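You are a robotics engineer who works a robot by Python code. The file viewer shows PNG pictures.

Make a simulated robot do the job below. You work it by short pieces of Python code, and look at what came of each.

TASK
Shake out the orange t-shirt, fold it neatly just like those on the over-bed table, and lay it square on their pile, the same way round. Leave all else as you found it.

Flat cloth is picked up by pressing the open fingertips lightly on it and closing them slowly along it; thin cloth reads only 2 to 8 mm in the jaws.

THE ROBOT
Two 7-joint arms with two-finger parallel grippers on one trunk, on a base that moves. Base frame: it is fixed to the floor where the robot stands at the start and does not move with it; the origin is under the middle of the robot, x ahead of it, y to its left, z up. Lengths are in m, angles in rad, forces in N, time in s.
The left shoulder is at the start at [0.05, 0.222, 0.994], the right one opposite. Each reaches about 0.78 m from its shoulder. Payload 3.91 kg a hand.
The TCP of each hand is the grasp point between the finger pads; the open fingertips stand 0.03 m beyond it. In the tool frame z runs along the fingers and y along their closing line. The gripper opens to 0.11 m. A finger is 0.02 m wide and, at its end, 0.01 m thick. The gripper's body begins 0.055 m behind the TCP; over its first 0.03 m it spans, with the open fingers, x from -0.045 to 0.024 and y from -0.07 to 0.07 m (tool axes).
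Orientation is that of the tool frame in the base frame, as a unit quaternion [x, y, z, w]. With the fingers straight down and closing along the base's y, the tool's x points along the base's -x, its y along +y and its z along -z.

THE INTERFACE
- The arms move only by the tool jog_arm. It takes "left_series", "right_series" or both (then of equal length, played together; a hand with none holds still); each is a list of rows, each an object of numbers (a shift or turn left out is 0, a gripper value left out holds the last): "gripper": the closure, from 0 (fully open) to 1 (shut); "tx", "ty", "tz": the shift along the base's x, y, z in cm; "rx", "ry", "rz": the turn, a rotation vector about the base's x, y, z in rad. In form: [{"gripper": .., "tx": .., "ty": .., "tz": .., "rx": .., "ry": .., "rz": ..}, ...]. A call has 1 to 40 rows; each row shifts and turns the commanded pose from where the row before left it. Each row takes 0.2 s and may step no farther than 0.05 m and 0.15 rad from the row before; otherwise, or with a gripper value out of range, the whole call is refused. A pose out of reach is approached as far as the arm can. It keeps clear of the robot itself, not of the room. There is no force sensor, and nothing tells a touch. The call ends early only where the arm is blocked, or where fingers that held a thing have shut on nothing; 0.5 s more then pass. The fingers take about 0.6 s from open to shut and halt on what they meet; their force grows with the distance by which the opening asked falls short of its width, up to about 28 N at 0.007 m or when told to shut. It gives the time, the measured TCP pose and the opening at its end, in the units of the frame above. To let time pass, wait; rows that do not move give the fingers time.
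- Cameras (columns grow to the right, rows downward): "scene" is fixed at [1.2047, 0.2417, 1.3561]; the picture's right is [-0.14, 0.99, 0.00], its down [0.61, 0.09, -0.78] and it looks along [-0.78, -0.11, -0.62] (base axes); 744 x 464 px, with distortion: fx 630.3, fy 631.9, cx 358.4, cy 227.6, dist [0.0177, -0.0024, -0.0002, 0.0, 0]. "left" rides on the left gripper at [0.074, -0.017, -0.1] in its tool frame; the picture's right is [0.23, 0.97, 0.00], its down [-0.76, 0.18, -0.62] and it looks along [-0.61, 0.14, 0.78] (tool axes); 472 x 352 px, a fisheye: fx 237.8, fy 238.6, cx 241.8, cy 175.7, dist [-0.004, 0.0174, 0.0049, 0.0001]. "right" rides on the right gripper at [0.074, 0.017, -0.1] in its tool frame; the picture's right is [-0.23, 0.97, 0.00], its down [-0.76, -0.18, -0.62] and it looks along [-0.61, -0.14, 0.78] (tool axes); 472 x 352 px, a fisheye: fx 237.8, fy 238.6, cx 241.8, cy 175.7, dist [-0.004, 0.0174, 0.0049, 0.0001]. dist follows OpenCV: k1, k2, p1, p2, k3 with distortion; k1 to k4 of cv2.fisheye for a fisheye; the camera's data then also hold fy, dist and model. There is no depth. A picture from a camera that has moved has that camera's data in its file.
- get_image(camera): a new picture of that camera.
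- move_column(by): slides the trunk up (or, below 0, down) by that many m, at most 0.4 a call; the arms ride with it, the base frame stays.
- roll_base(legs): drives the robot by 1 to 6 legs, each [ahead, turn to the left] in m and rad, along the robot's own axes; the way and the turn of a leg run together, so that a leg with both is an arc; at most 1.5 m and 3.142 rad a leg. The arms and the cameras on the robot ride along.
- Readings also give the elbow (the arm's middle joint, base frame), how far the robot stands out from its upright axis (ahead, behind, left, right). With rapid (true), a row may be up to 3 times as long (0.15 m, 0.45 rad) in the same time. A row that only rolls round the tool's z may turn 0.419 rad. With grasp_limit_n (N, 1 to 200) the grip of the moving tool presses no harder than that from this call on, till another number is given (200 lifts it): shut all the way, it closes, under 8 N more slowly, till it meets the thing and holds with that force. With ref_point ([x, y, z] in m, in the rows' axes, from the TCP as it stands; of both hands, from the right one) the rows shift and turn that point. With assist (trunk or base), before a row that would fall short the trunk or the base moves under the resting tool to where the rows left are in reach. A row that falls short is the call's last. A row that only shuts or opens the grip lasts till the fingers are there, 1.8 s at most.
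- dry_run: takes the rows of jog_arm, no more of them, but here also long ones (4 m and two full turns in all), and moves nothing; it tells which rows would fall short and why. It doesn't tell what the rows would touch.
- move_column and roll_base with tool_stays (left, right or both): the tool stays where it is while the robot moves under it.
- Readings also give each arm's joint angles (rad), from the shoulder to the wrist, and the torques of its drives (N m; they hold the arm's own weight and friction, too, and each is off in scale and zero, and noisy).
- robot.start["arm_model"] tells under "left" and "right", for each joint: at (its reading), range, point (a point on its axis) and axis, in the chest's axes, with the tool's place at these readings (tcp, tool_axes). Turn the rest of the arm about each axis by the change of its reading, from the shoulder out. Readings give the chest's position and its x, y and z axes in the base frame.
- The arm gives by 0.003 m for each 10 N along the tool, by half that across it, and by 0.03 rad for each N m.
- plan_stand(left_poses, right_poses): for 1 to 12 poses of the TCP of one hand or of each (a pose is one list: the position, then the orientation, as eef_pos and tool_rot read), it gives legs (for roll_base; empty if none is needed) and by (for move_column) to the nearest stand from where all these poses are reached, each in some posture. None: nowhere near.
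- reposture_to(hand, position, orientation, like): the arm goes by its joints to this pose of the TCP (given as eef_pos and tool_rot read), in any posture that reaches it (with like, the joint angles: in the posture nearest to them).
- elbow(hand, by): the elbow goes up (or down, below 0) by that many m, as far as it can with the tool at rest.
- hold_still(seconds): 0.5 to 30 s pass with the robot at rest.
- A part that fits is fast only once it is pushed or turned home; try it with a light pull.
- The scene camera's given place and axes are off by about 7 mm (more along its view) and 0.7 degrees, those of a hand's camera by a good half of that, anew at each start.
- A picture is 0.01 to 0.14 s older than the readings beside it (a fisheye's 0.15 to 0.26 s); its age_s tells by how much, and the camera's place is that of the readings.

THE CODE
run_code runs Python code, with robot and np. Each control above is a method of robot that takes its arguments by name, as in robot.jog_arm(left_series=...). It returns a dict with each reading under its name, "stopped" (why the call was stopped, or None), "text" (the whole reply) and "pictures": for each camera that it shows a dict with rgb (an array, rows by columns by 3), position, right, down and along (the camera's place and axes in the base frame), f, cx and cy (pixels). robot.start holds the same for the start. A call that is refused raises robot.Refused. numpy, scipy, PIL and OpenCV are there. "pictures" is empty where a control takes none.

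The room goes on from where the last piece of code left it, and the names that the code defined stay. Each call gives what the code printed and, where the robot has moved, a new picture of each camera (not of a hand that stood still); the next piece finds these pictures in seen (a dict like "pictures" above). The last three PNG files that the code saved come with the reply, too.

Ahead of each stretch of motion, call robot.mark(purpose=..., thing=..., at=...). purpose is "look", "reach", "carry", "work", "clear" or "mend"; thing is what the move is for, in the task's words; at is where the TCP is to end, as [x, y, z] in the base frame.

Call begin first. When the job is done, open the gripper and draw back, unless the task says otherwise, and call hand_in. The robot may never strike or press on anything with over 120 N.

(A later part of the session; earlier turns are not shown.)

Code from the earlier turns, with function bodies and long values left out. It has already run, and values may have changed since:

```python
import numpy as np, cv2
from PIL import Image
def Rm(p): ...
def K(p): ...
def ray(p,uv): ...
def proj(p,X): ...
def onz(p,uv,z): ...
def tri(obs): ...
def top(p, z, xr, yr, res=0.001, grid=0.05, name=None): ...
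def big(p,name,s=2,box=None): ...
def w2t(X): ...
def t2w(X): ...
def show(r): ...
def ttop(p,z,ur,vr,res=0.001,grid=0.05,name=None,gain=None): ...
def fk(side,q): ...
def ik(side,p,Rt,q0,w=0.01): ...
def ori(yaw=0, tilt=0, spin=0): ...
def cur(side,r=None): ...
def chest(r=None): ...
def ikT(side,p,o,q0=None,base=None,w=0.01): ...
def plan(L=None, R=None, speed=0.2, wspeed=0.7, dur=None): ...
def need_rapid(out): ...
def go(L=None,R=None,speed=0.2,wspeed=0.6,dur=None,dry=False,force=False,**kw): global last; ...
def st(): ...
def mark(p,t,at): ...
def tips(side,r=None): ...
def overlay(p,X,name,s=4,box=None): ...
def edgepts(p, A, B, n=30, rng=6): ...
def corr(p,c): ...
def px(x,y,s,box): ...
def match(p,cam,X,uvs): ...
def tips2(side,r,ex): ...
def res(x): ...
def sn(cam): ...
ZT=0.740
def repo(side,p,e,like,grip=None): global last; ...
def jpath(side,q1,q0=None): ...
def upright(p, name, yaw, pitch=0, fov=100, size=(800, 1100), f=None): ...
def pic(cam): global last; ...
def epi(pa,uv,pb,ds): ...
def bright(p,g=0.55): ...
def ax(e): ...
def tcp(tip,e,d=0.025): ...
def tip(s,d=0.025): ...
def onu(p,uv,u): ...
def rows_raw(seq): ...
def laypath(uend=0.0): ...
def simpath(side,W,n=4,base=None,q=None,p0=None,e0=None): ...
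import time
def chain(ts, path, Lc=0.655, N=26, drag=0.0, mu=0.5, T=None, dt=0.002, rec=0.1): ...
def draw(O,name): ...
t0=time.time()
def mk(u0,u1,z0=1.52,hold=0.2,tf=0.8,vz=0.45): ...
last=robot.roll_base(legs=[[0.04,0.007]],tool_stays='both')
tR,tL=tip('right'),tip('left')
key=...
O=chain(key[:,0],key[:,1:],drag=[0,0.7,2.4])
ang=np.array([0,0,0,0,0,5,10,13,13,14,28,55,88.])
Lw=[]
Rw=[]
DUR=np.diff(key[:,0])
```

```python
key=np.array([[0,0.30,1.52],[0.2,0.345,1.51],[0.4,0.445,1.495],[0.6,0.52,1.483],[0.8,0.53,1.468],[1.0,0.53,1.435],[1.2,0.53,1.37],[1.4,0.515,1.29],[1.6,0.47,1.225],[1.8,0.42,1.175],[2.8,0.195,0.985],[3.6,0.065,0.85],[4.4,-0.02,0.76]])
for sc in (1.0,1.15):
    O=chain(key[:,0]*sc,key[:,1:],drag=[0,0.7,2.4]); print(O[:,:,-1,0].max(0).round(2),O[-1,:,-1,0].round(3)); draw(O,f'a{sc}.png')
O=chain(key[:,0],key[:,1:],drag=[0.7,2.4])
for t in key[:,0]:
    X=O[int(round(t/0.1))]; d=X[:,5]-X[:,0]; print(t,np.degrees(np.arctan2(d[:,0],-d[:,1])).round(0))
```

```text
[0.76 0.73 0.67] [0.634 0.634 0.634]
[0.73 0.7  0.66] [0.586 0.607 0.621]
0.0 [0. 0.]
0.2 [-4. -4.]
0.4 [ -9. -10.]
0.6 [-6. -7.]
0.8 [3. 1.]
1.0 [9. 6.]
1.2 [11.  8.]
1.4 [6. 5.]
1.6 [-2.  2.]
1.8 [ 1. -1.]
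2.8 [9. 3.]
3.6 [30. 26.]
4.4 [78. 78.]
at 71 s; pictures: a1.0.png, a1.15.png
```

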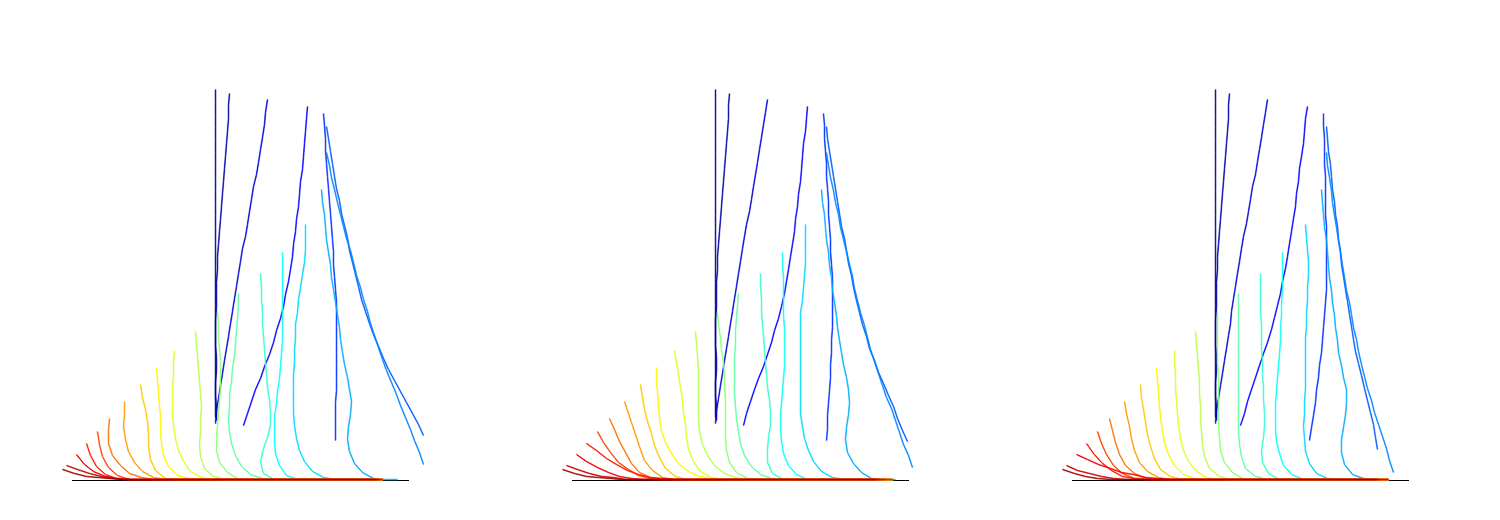

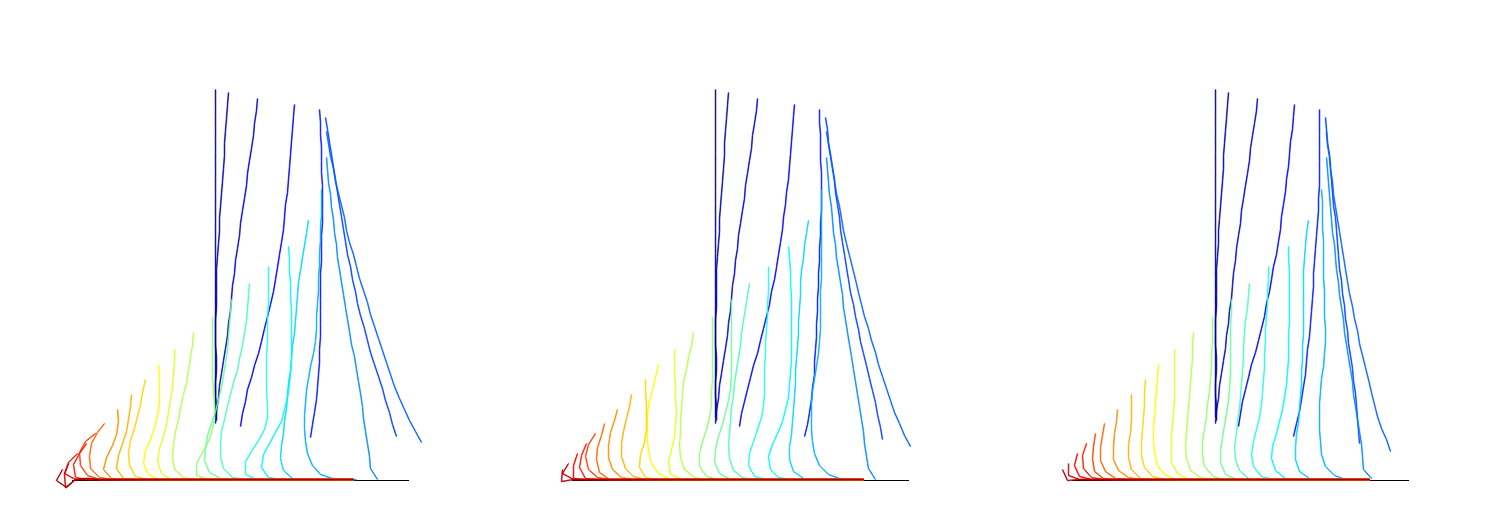

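```python
ang=np.array([0,0,0,0,0,4,6,5,3,4,14,48,88.])
Lw=[];Rw=[]
for (t,u,z),a in list(zip(key,ang))[1:]:
    k=min(t/1.0,1); vR=tR[1]+0.025*k; vL=tL[1]+0.025*k
    f=np.clip((t-1.2)/3.2,0,1)
    eR=(10+10*f,np.interp(t,[0,0.8,1.2,1.8,2.8,3.6,4.4],[90,97,93,76,35,5,0]),-75+15*f)
    eL=(-35+20*k,np.interp(t,[0,1.0,1.8,2.8,3.6,4.4],[92,90,68,36,18,10]),115)
    Rw.append((tcp([u,vR,z],eR),eR)); Lw.append((tcp([u+0.13*np.sin(np.radians(a)),vL,max(z-0.13*np.cos(np.radians(a)),0.76)],eL),eL))
mark('work','orange t-shirt: lay it out flat, face down',Rw[-1][0])
go(L=Lw,R=Rw,dur=np.diff(key[:,0]))
```

```text
t 75.6 stopped None | L [0.1051 0.6402 0.7848] 0.0036 | R [-0.0176  0.2592  0.7861] 0.0045 | chest [-0.211  0.412  1.145] hd 0.4
  qL [0.312, 1.031, -0.857, 2.236, 0.763, -1.403, -0.4] qR [1.107, 0.846, -1.995, 2.473, -2.396, 1.375, 2.487] oerr [np.float64(0.7), np.float64(1.0)]
at 76 s; pictures: scene, right, left
```

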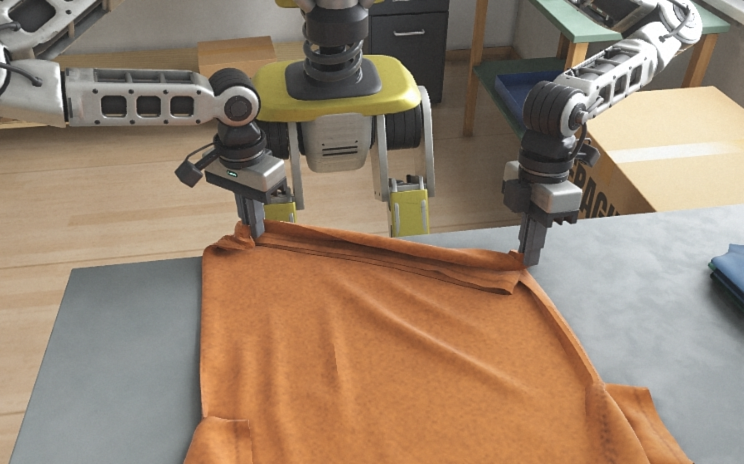

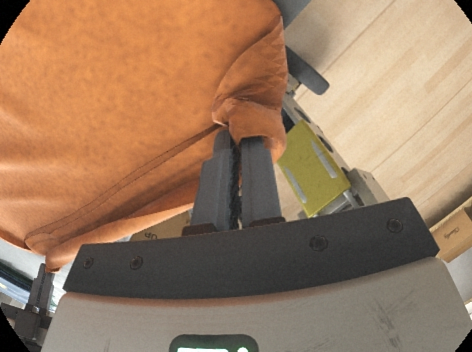

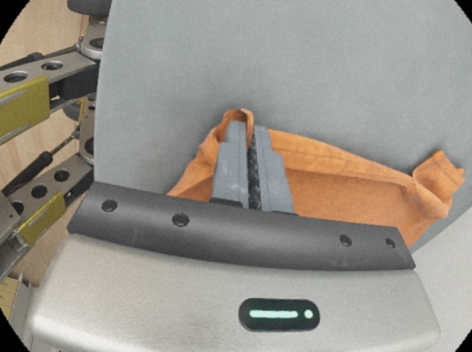

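```python
P14={c:pic(c) for c in ['scene','left','right']}
ttop(P14['scene'],ZT+0.005,(-0.1,0.45),(0.0,0.9),res=0.0007,name='a.png')
big(P14['scene'],'b.png',3.5,(180,190,580,330))
big(P14['right'],'c.png',2.5)
```

```text
at 76 s; pictures: a.png, b.png, c.png
```

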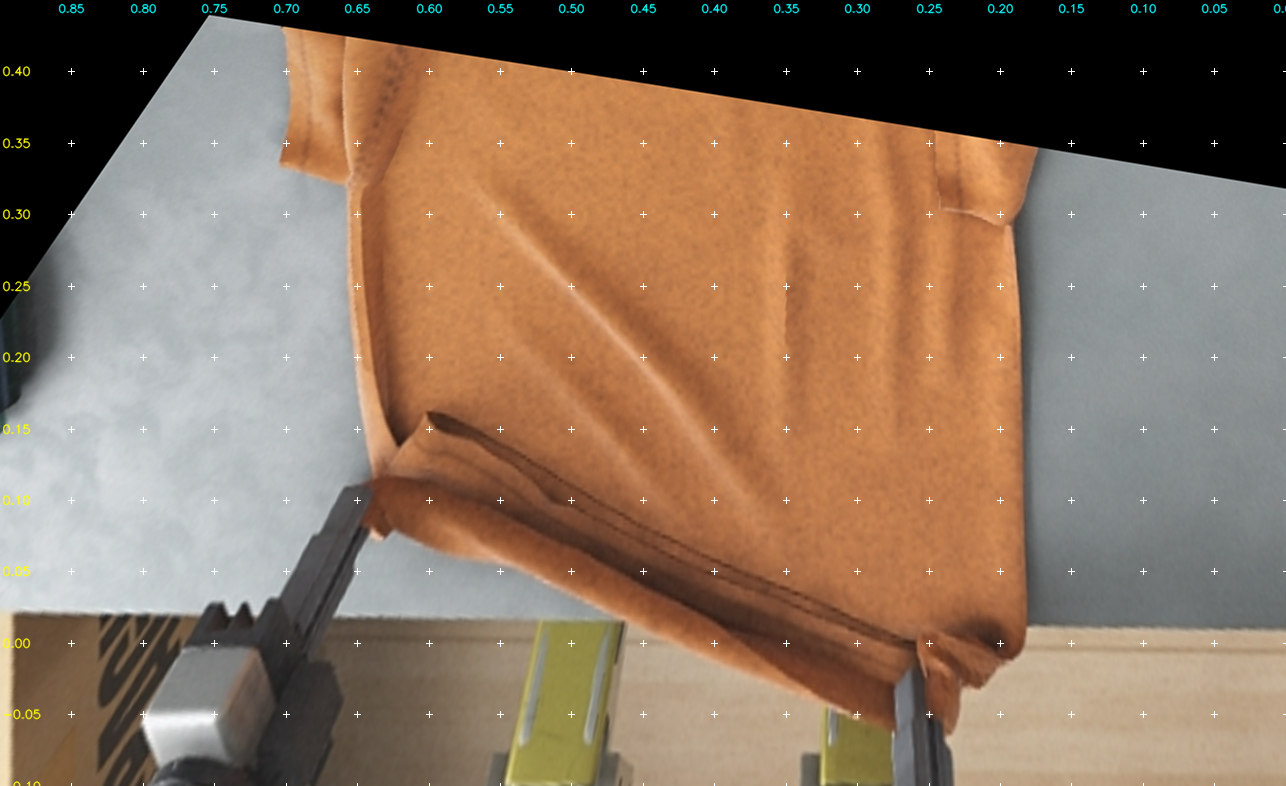

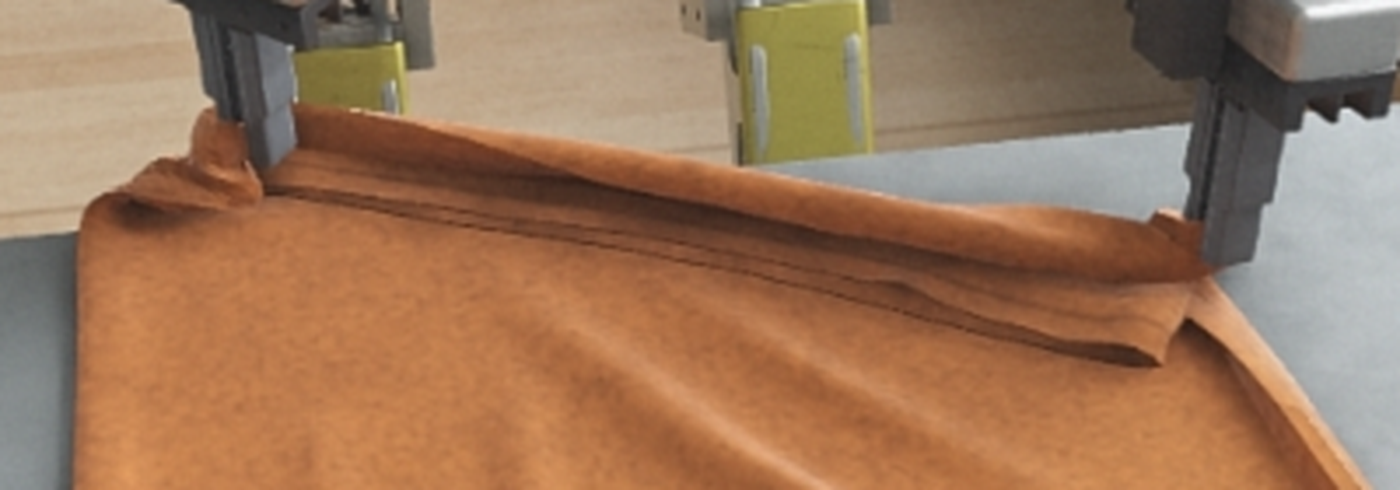

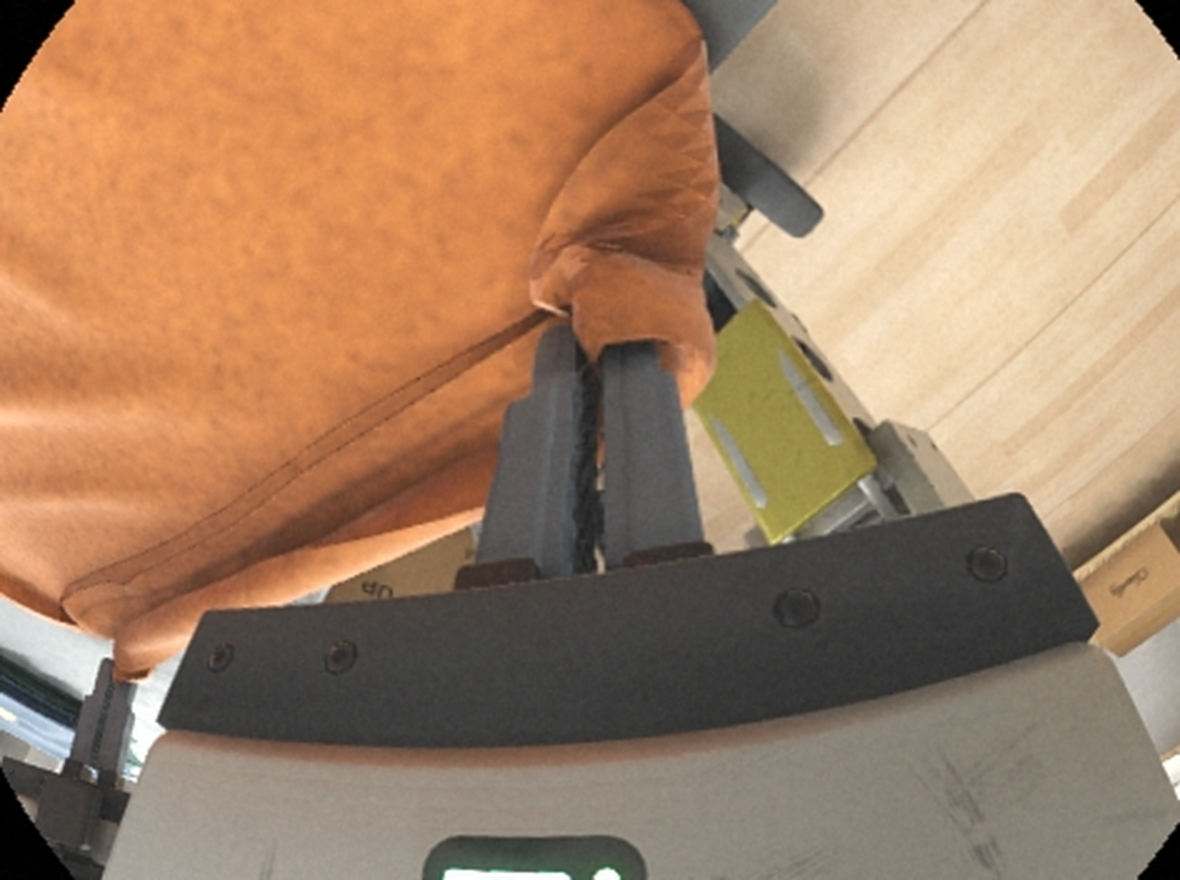

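```python
mark('clear','orange t-shirt',[-0.04,0.257,0.86])
pl,pr=cur('left')[0],cur('right')[0]
go(R=[([-0.035,0.257,0.783],(20,-12,-60),1.0),(None,None,0.55),([-0.03,0.257,0.80],None,0.55),([0.0,0.255,0.89],(20,-8,-50),0.55)],
   L=[(pl,None,1.0),(pl+[0,0.016,-0.003],None,1.0),(pl+[0,0.018,-0.003],None,0.6),(pl+[0,0.02,0.09],(-15,12,100),0.6)],dur=[0.6,0.6,0.5,0.8])
```

```text
rows 13 max step 3.0 0.09 right hand would fall short: row 12, 13 (row 12: joint 4 at its end (1 is at the shoulder); short by 0.01 m and 0.017 rad; the last pose is in reach with the trunk moved by 0.05 m; with assist the robot looks for a place from which the rows are in reach)
at 76 s; pictures: scene
```

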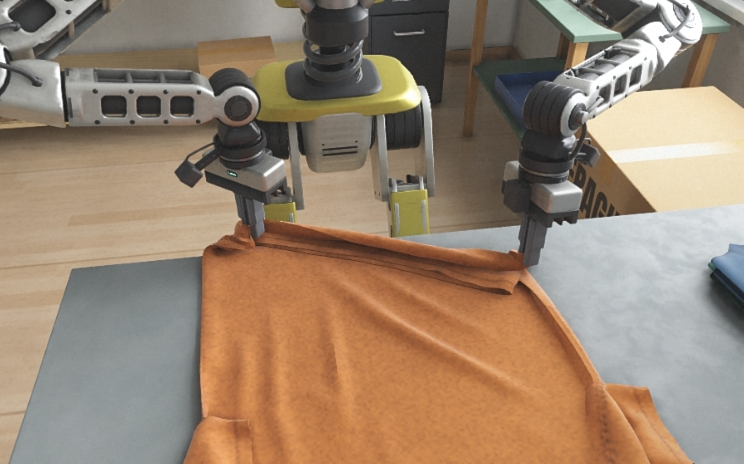

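```python
mark('clear','orange t-shirt',[0.02,0.257,0.87])
go(R=[([-0.035,0.257,0.783],(20,-14,-60),1.0),(None,None,0.55),([-0.026,0.257,0.805],(20,-16,-60),0.55),([0.02,0.255,0.87],(20,-14,-50),0.55)],
   L=[(pl,None,1.0),(pl+[0,0.016,-0.003],None,1.0),(pl+[0,0.018,-0.003],None,0.6),(pl+[0.01,0.02,0.09],(-15,10,100),0.6)],dur=[0.6,0.6,0.5,0.8])
```

```text
t 79.1 stopped None | L [0.116  0.6621 0.8745] 0.044 | R [0.0186 0.2529 0.8682] 0.0484 | chest [-0.211  0.412  1.145] hd 0.4
  qL [0.51, 1.152, -0.75, 2.353, 1.052, -1.571, -0.654] qR [1.37, 0.82, -1.772, 2.379, -1.679, 1.529, 2.091] oerr [np.float64(0.7), np.float64(1.0)]
at 79 s; pictures: scene, right, left
```

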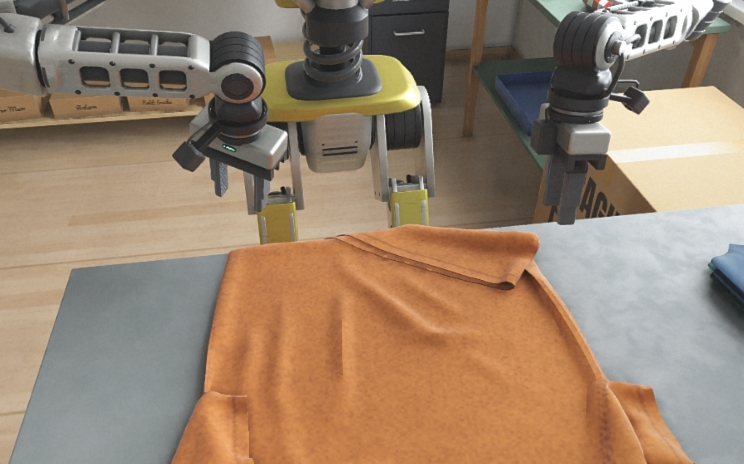

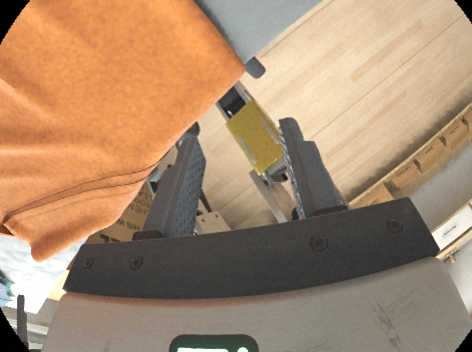

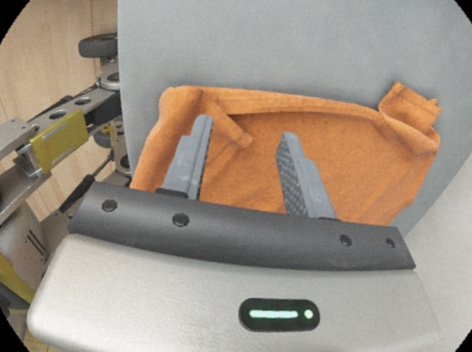

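```python
P15={c:pic(c) for c in ['scene','left','right']}
ttop(P15['scene'],ZT+0.005,(-0.1,0.45),(0.1,0.8),res=0.0006,name='a.png')
ttop(P15['left'],ZT+0.005,(-0.05,0.65),(0.2,0.8),res=0.0007,name='b.png')
big(P15['left'],'c.png',5,(130,70,310,200))
```

```text
at 79 s; pictures: a.png, b.png, c.png
```

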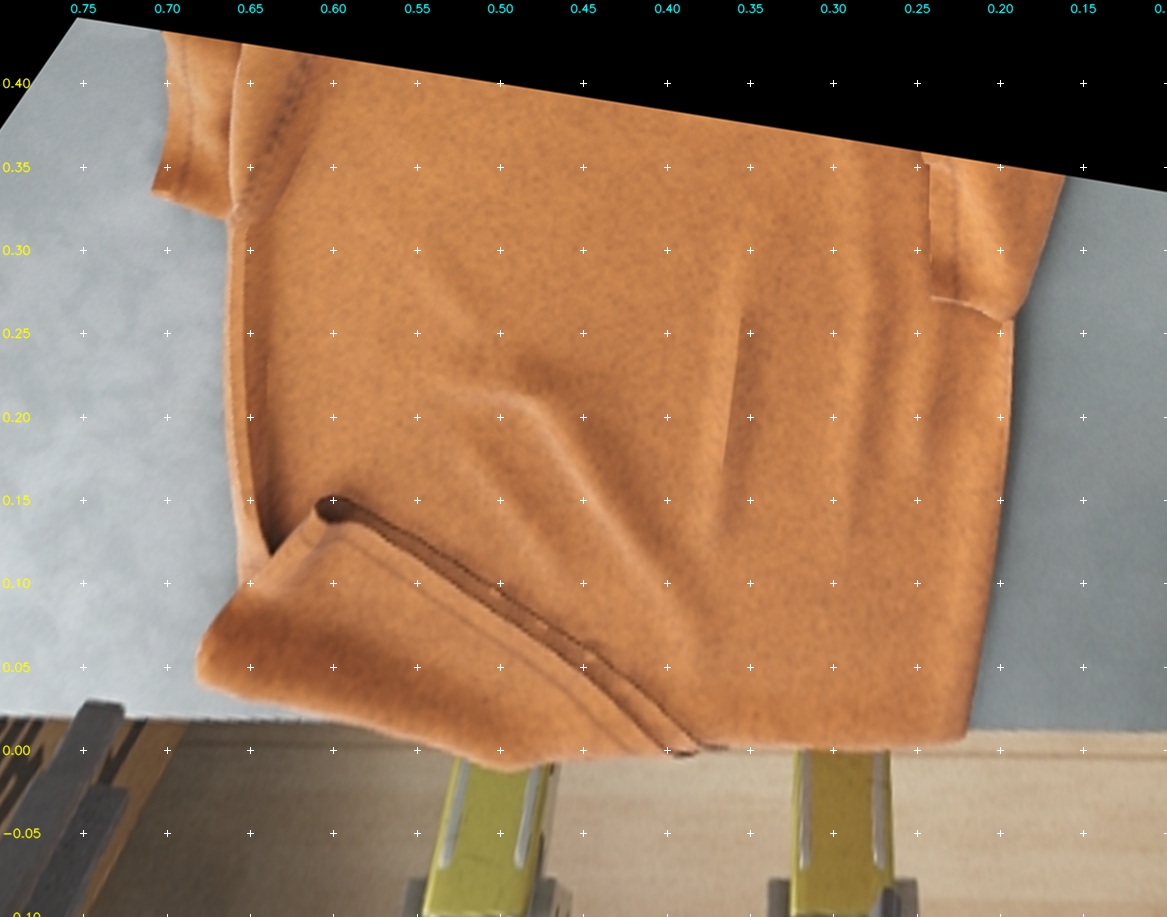

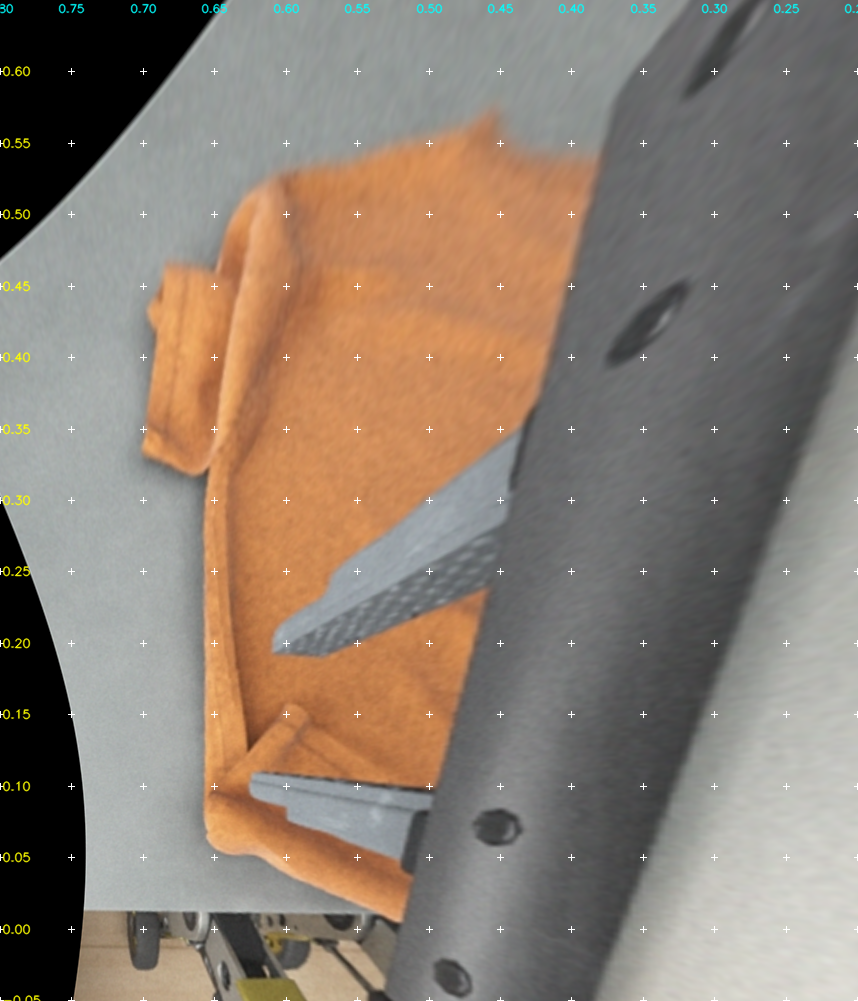

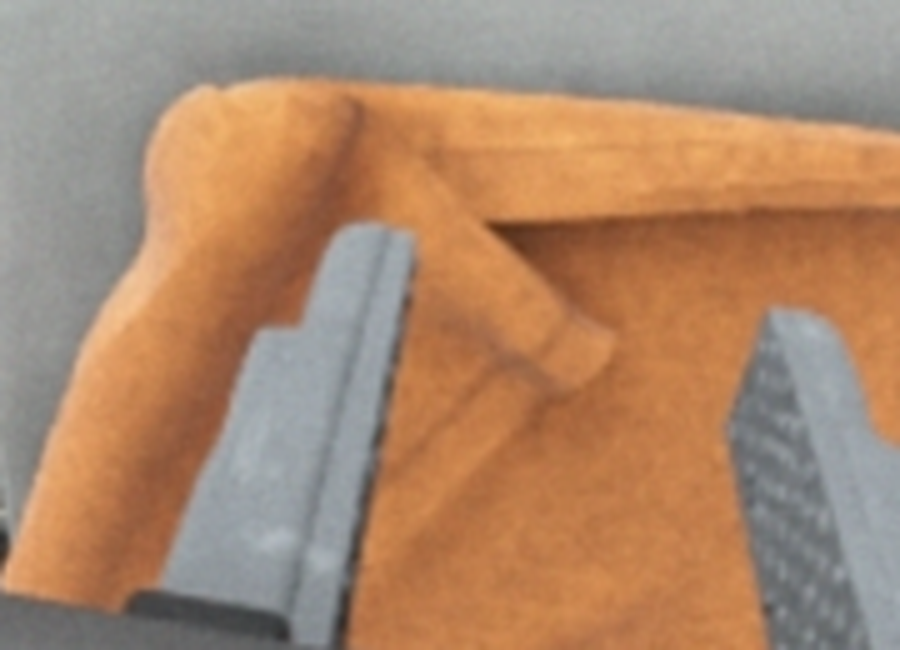

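```python
def tcpz(uv,e,z):
    # TCP such that the fingertip centre is over uv and the lowest fingertip corner is at height z (closing line level)
    o=ori(*e); p=np.array([uv[0],uv[1],z])-0.03*o.apply([0,0,1.]); p[2]+=0.01*abs(o.apply([1,0,0.])[2]); return p
eL=(0,0,138)
mark('reach','turned-over hem corner of the orange t-shirt',tcpz((0.136,0.606),eL,0.7475))
go(L=[(tcpz((0.136,0.608),eL,0.785),eL,0.69),(tcpz((0.136,0.606),eL,0.7475),eL,0.69)],
   R=[([0.2,0.25,0.97],(5,15,-20),0.55),([0.33,0.25,1.03],(0,40,0),0.55)],dur=[1.3,0.9])
P16={c:pic(c) for c in ['left','right']}
big(P16['left'],'a.png',2.5)
ttop(P16['right'],ZT+0.005,(-0.05,0.72),(-0.05,0.9),res=0.0008,name='b.png')
```

```text
t 82.2 stopped None | L [0.1357 0.6058 0.7772] 0.0316 | R [0.3303 0.2504 1.0299] 0.0484 | chest [-0.211  0.412  1.144] hd 0.4
  qL [0.449, 0.74, -0.848, 2.011, 0.822, -1.705, 0.18] qR [1.703, 0.763, -1.63, 1.89, -2.115, 1.295, 1.22] oerr [np.float64(0.4), np.float64(0.2)]
at 82 s; pictures: scene, right, left, a.png, b.png
```

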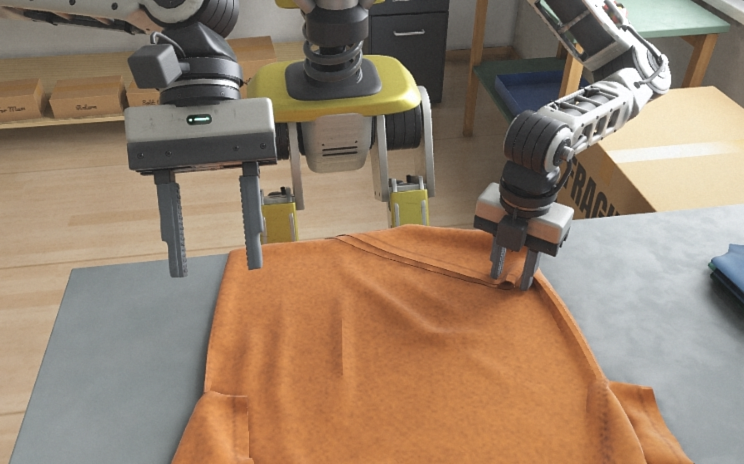

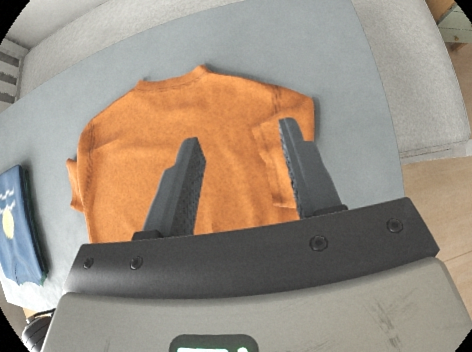

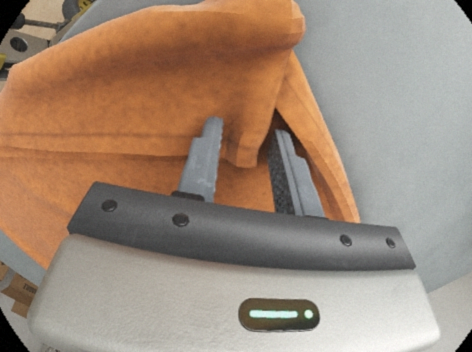

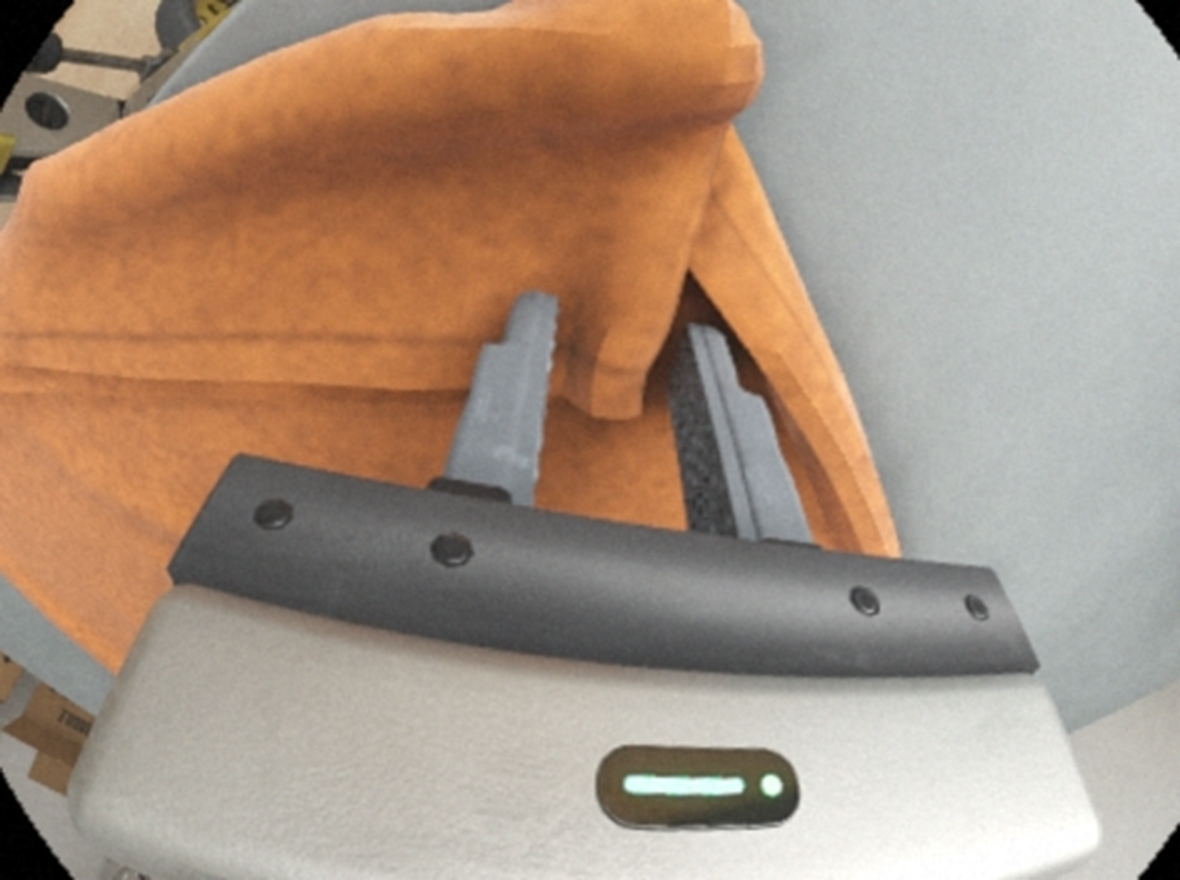

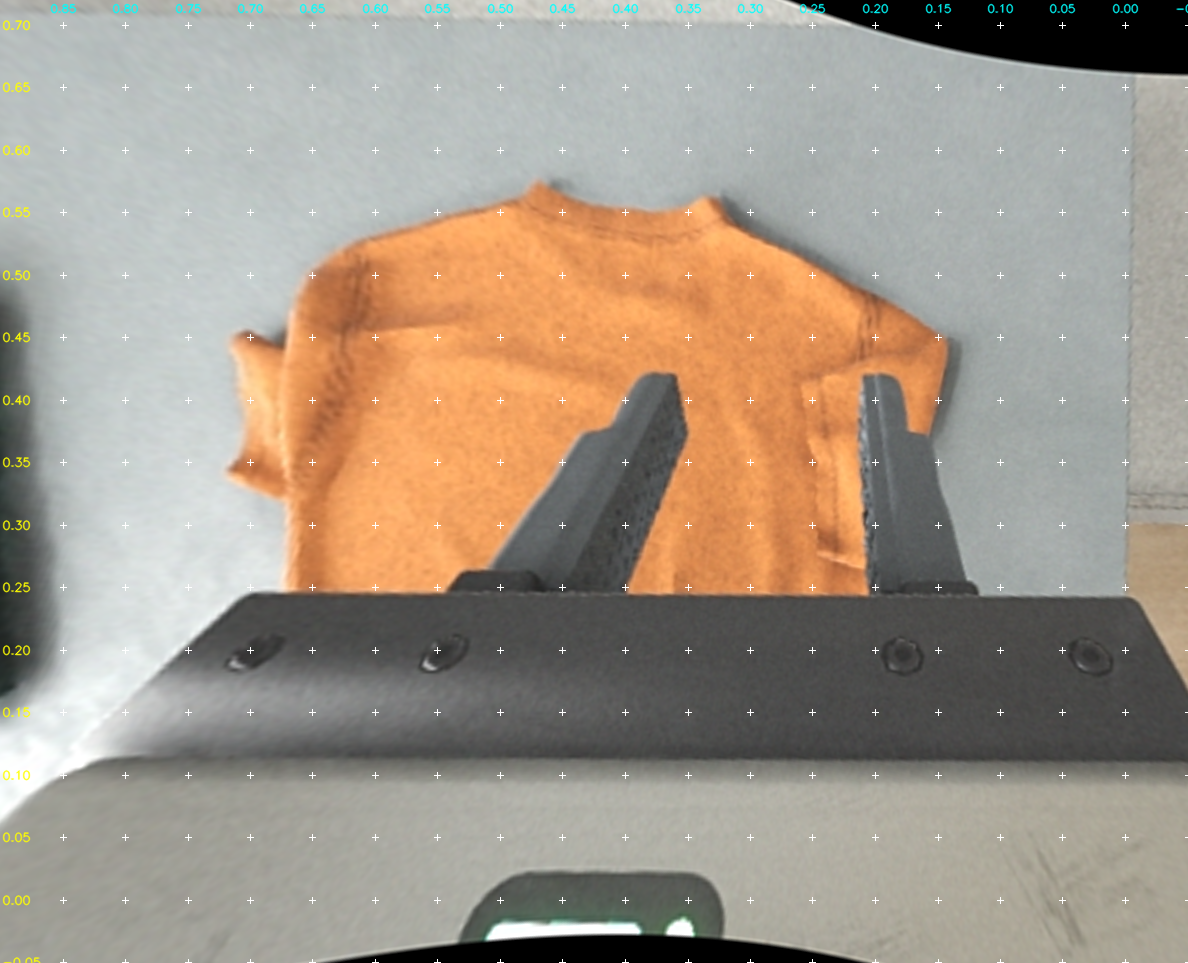

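```python
go(L=[(None,None,1.0),(None,None,1.0)],dur=[0.6,0.4])
def tp(p,e,g=None): return (tcp(p,e,0.026),e,g)
W=[tp([0.115,0.62,0.80],(0,-3,138)),tp([0.05,0.655,0.835],(0,-15,135)),tp([-0.02,0.68,0.80],(0,-25,130)),tp([-0.055,0.69,0.757],(0,-30,125))]
mark('work','hem corner of the orange t-shirt: turn it out flat',W[-1][0])
if 0.002<last['left_width']<0.009: go(L=W,dur=[0.6,0.7,0.7,0.6])
```

```text
t 83.4 stopped None | L [0.1357 0.6057 0.7776] 0.0025 | R [0.3301 0.2503 1.0296] 0.0484 | chest [-0.211  0.412  1.144] hd 0.4
  qL [0.447, 0.738, -0.846, 2.012, 0.822, -1.707, 0.187] qR [1.702, 0.764, -1.63, 1.892, -2.115, 1.295, 1.222] oerr [np.float64(0.3), np.float64(0.3)]
t 86.5 stopped None | L [-0.0416  0.6902  0.7799] 0.0025 | R [0.3301 0.2503 1.0299] 0.0484 | chest [-0.211  0.412  1.146] hd 0.4
  qL [0.318, 1.216, -1.007, 2.211, 1.3, -1.6, -0.04] qR [1.702, 0.764, -1.63, 1.892, -2.119, 1.295, 1.222] oerr [np.float64(0.4), np.float64(0.3)]
at 87 s; pictures: scene, left
```

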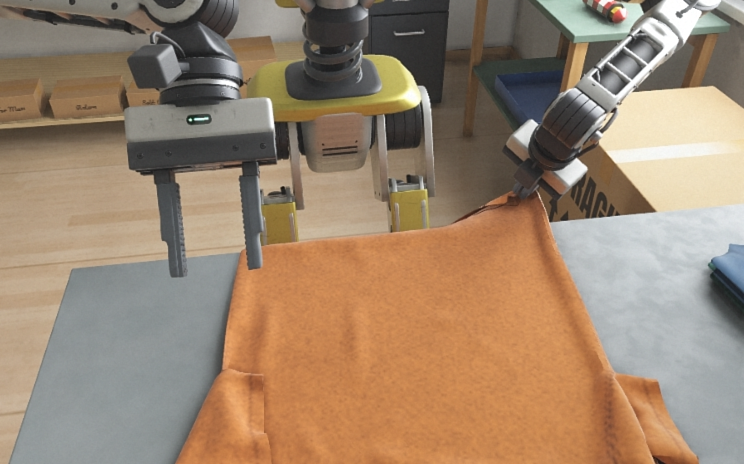

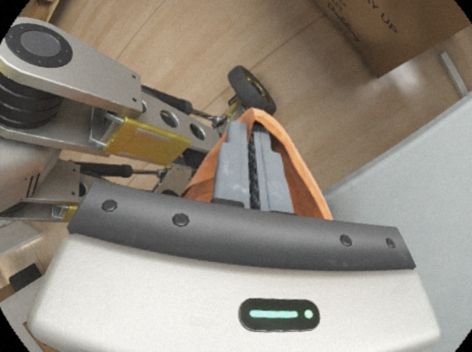

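```python
P17={c:pic(c) for c in ['scene','right']}
ttop(P17['right'],ZT+0.005,(0.2,0.72),(0.05,0.8),res=0.0006,name='b.png')
ttop(P17['scene'],ZT+0.005,(-0.1,0.45),(0.1,0.8),res=0.0007,name='a.png')
```

```text
at 87 s; pictures: b.png, a.png
```

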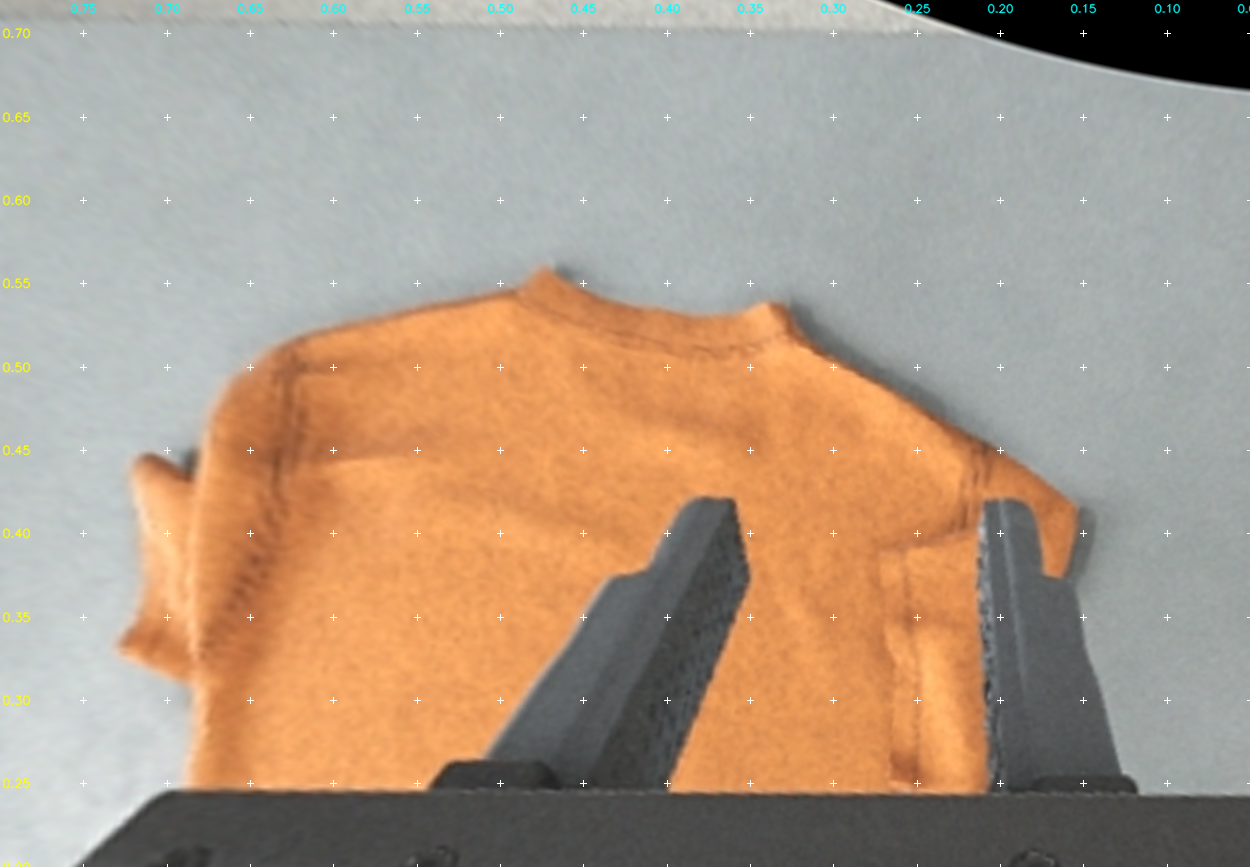

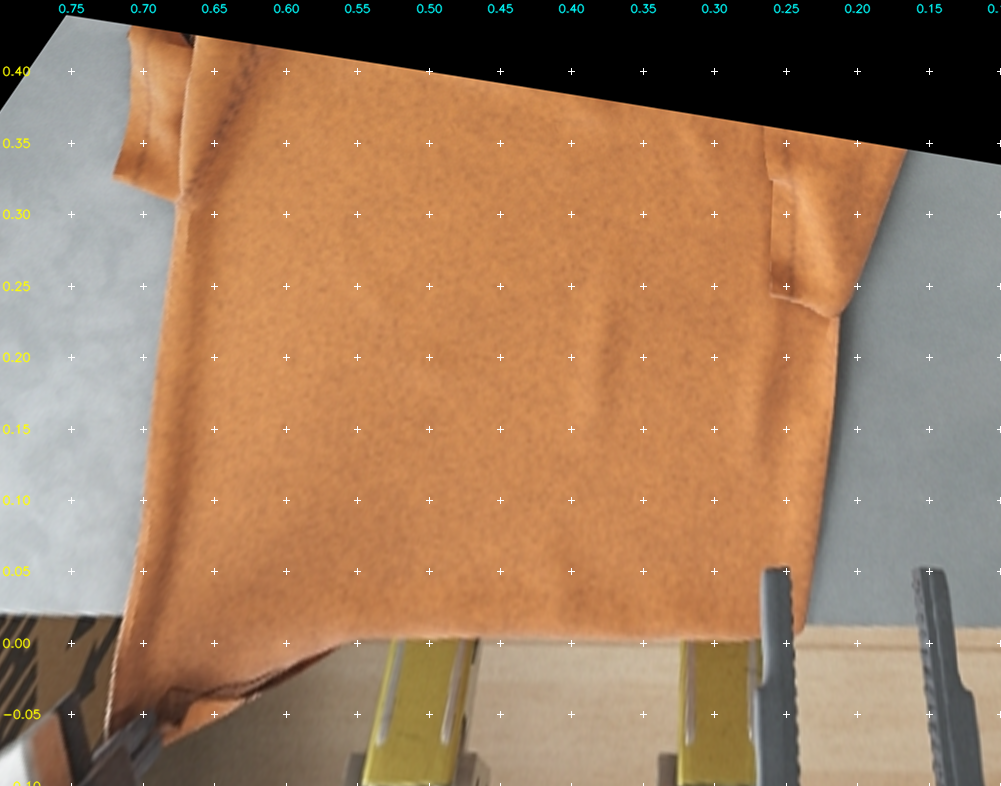

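```python
eR=(-15,35,0)
mark('reach','right shoulder of the orange t-shirt',tcpz((0.452,0.238),eR,0.74))
go(R=[(tcpz((0.445,0.24),eR,0.79),eR,0.66),(tcpz((0.452,0.238),eR,0.740),eR,0.66)],dur=[1.4,0.9])
print('cmd',tcpz((0.452,0.238),eR,0.740),last['right_joint torques'])
big(pic('right'),'a.png',2)
```

```text
t 90.0 stopped None | L [-0.0419  0.6904  0.7797] 0.0025 | R [0.4358 0.2429 0.7725] 0.0356 | chest [-0.211  0.412  1.146] hd 0.3
  qL [0.318, 1.216, -1.007, 2.211, 1.299, -1.6, -0.04] qR [1.229, 0.297, -1.745, 0.916, -2.327, 0.873, 1.295] oerr [np.float64(0.5), np.float64(0.4)]
cmd [0.43537903 0.24245358 0.77031033] [10.67, -0.19, 2.26, 0.98, -0.02, -0.02, -0.08]
at 90 s; pictures: scene, right, a.png
```

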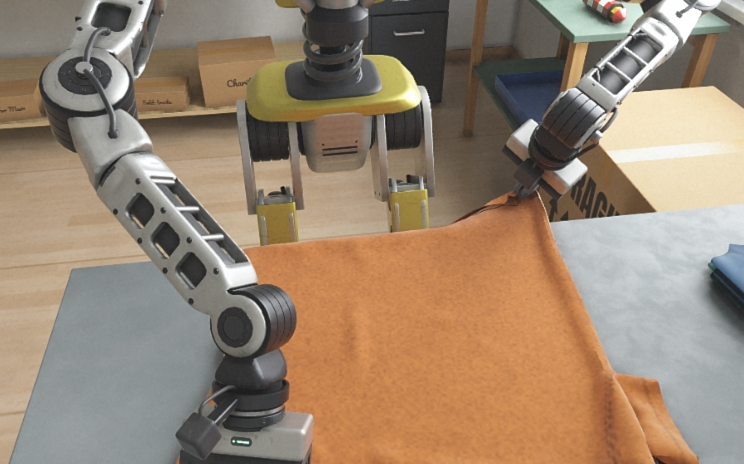

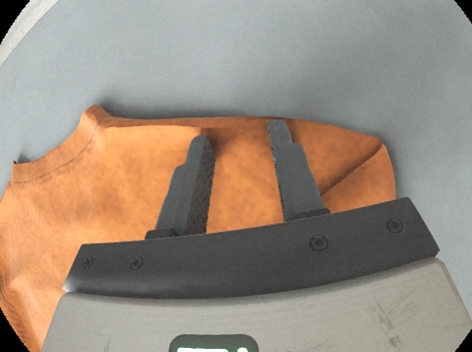

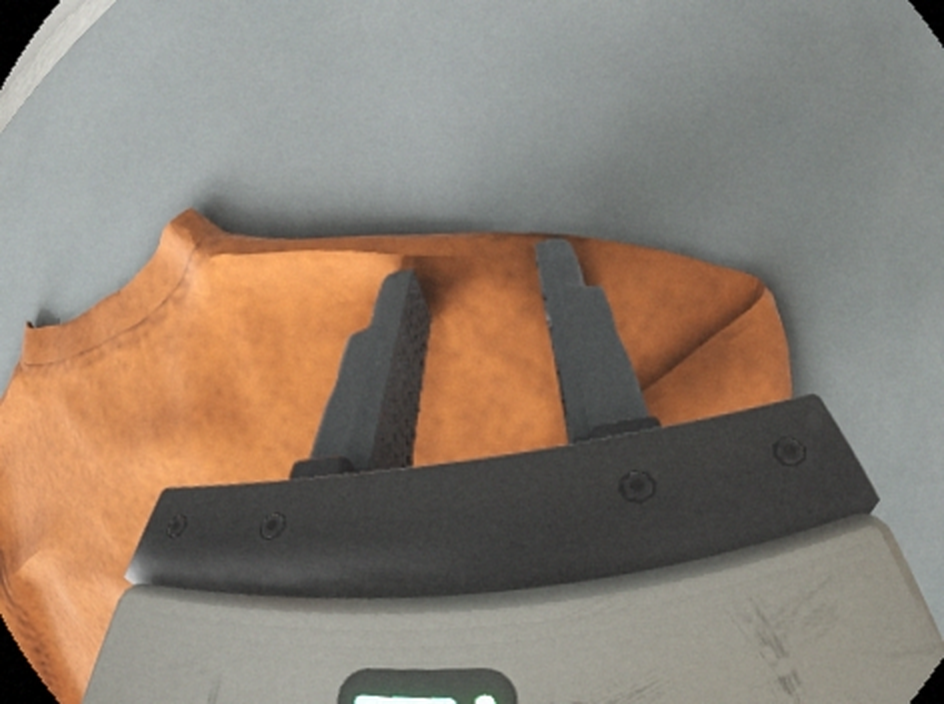

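```python
go(R=[(None,None,1.0),(None,None,1.0)],dur=[1.0,0.4])
big(pic('right'),'a.png',2)
```

```text
t 91.5 stopped None | L [-0.0419  0.6904  0.7797] 0.0025 | R [0.4358 0.243  0.7727] 0.0031 | chest [-0.211  0.412  1.145] hd 0.4
  qL [0.318, 1.216, -1.007, 2.211, 1.3, -1.6, -0.038] qR [1.23, 0.298, -1.742, 0.916, -2.314, 0.871, 1.279] oerr [np.float64(0.5), np.float64(0.3)]
at 92 s; pictures: scene, right, a.png
```

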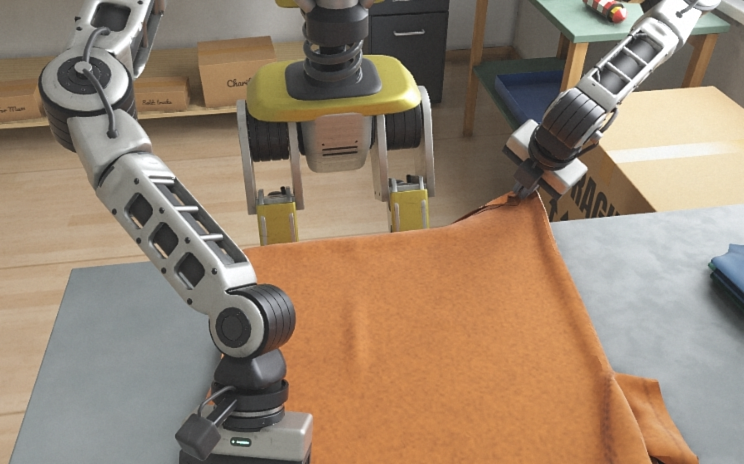

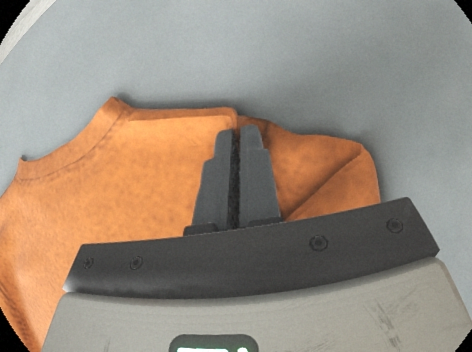

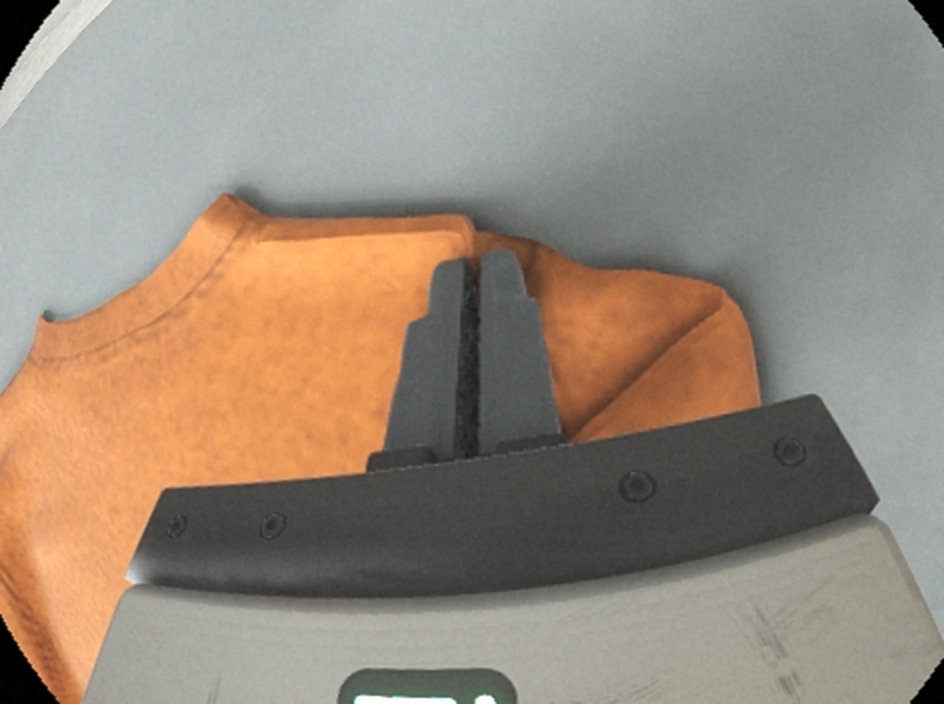

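```python
mark('reach','left sleeve of the orange t-shirt',[0.36,0.72,0.93])
go(L=[(None,None,0.55),([-0.015,0.70,0.82],(0,-25,120),0.55),([0.15,0.72,0.93],(0,5,70),0.55),([0.36,0.72,0.93],(0,42,5),0.6)],dur=[0.5,0.5,1.2,1.5])
P18={c:pic(c) for c in ['left','scene']}
ttop(P18['left'],ZT+0.005,(0.1,0.72),(0.4,1.3),res=0.0007,name='b.png')
```

```text
t 96.0 stopped None | L [0.3601 0.7194 0.93  ] 0.0434 | R [0.4358 0.243  0.7728] 0.0031 | chest [-0.211  0.412  1.145] hd 0.4
  qL [0.89, 0.955, -0.902, 1.73, 0.764, -1.121, -2.363] qR [1.23, 0.298, -1.742, 0.915, -2.313, 0.871, 1.279] oerr [np.float64(0.4), np.float64(0.3)]
at 96 s; pictures: scene, left, b.png
```

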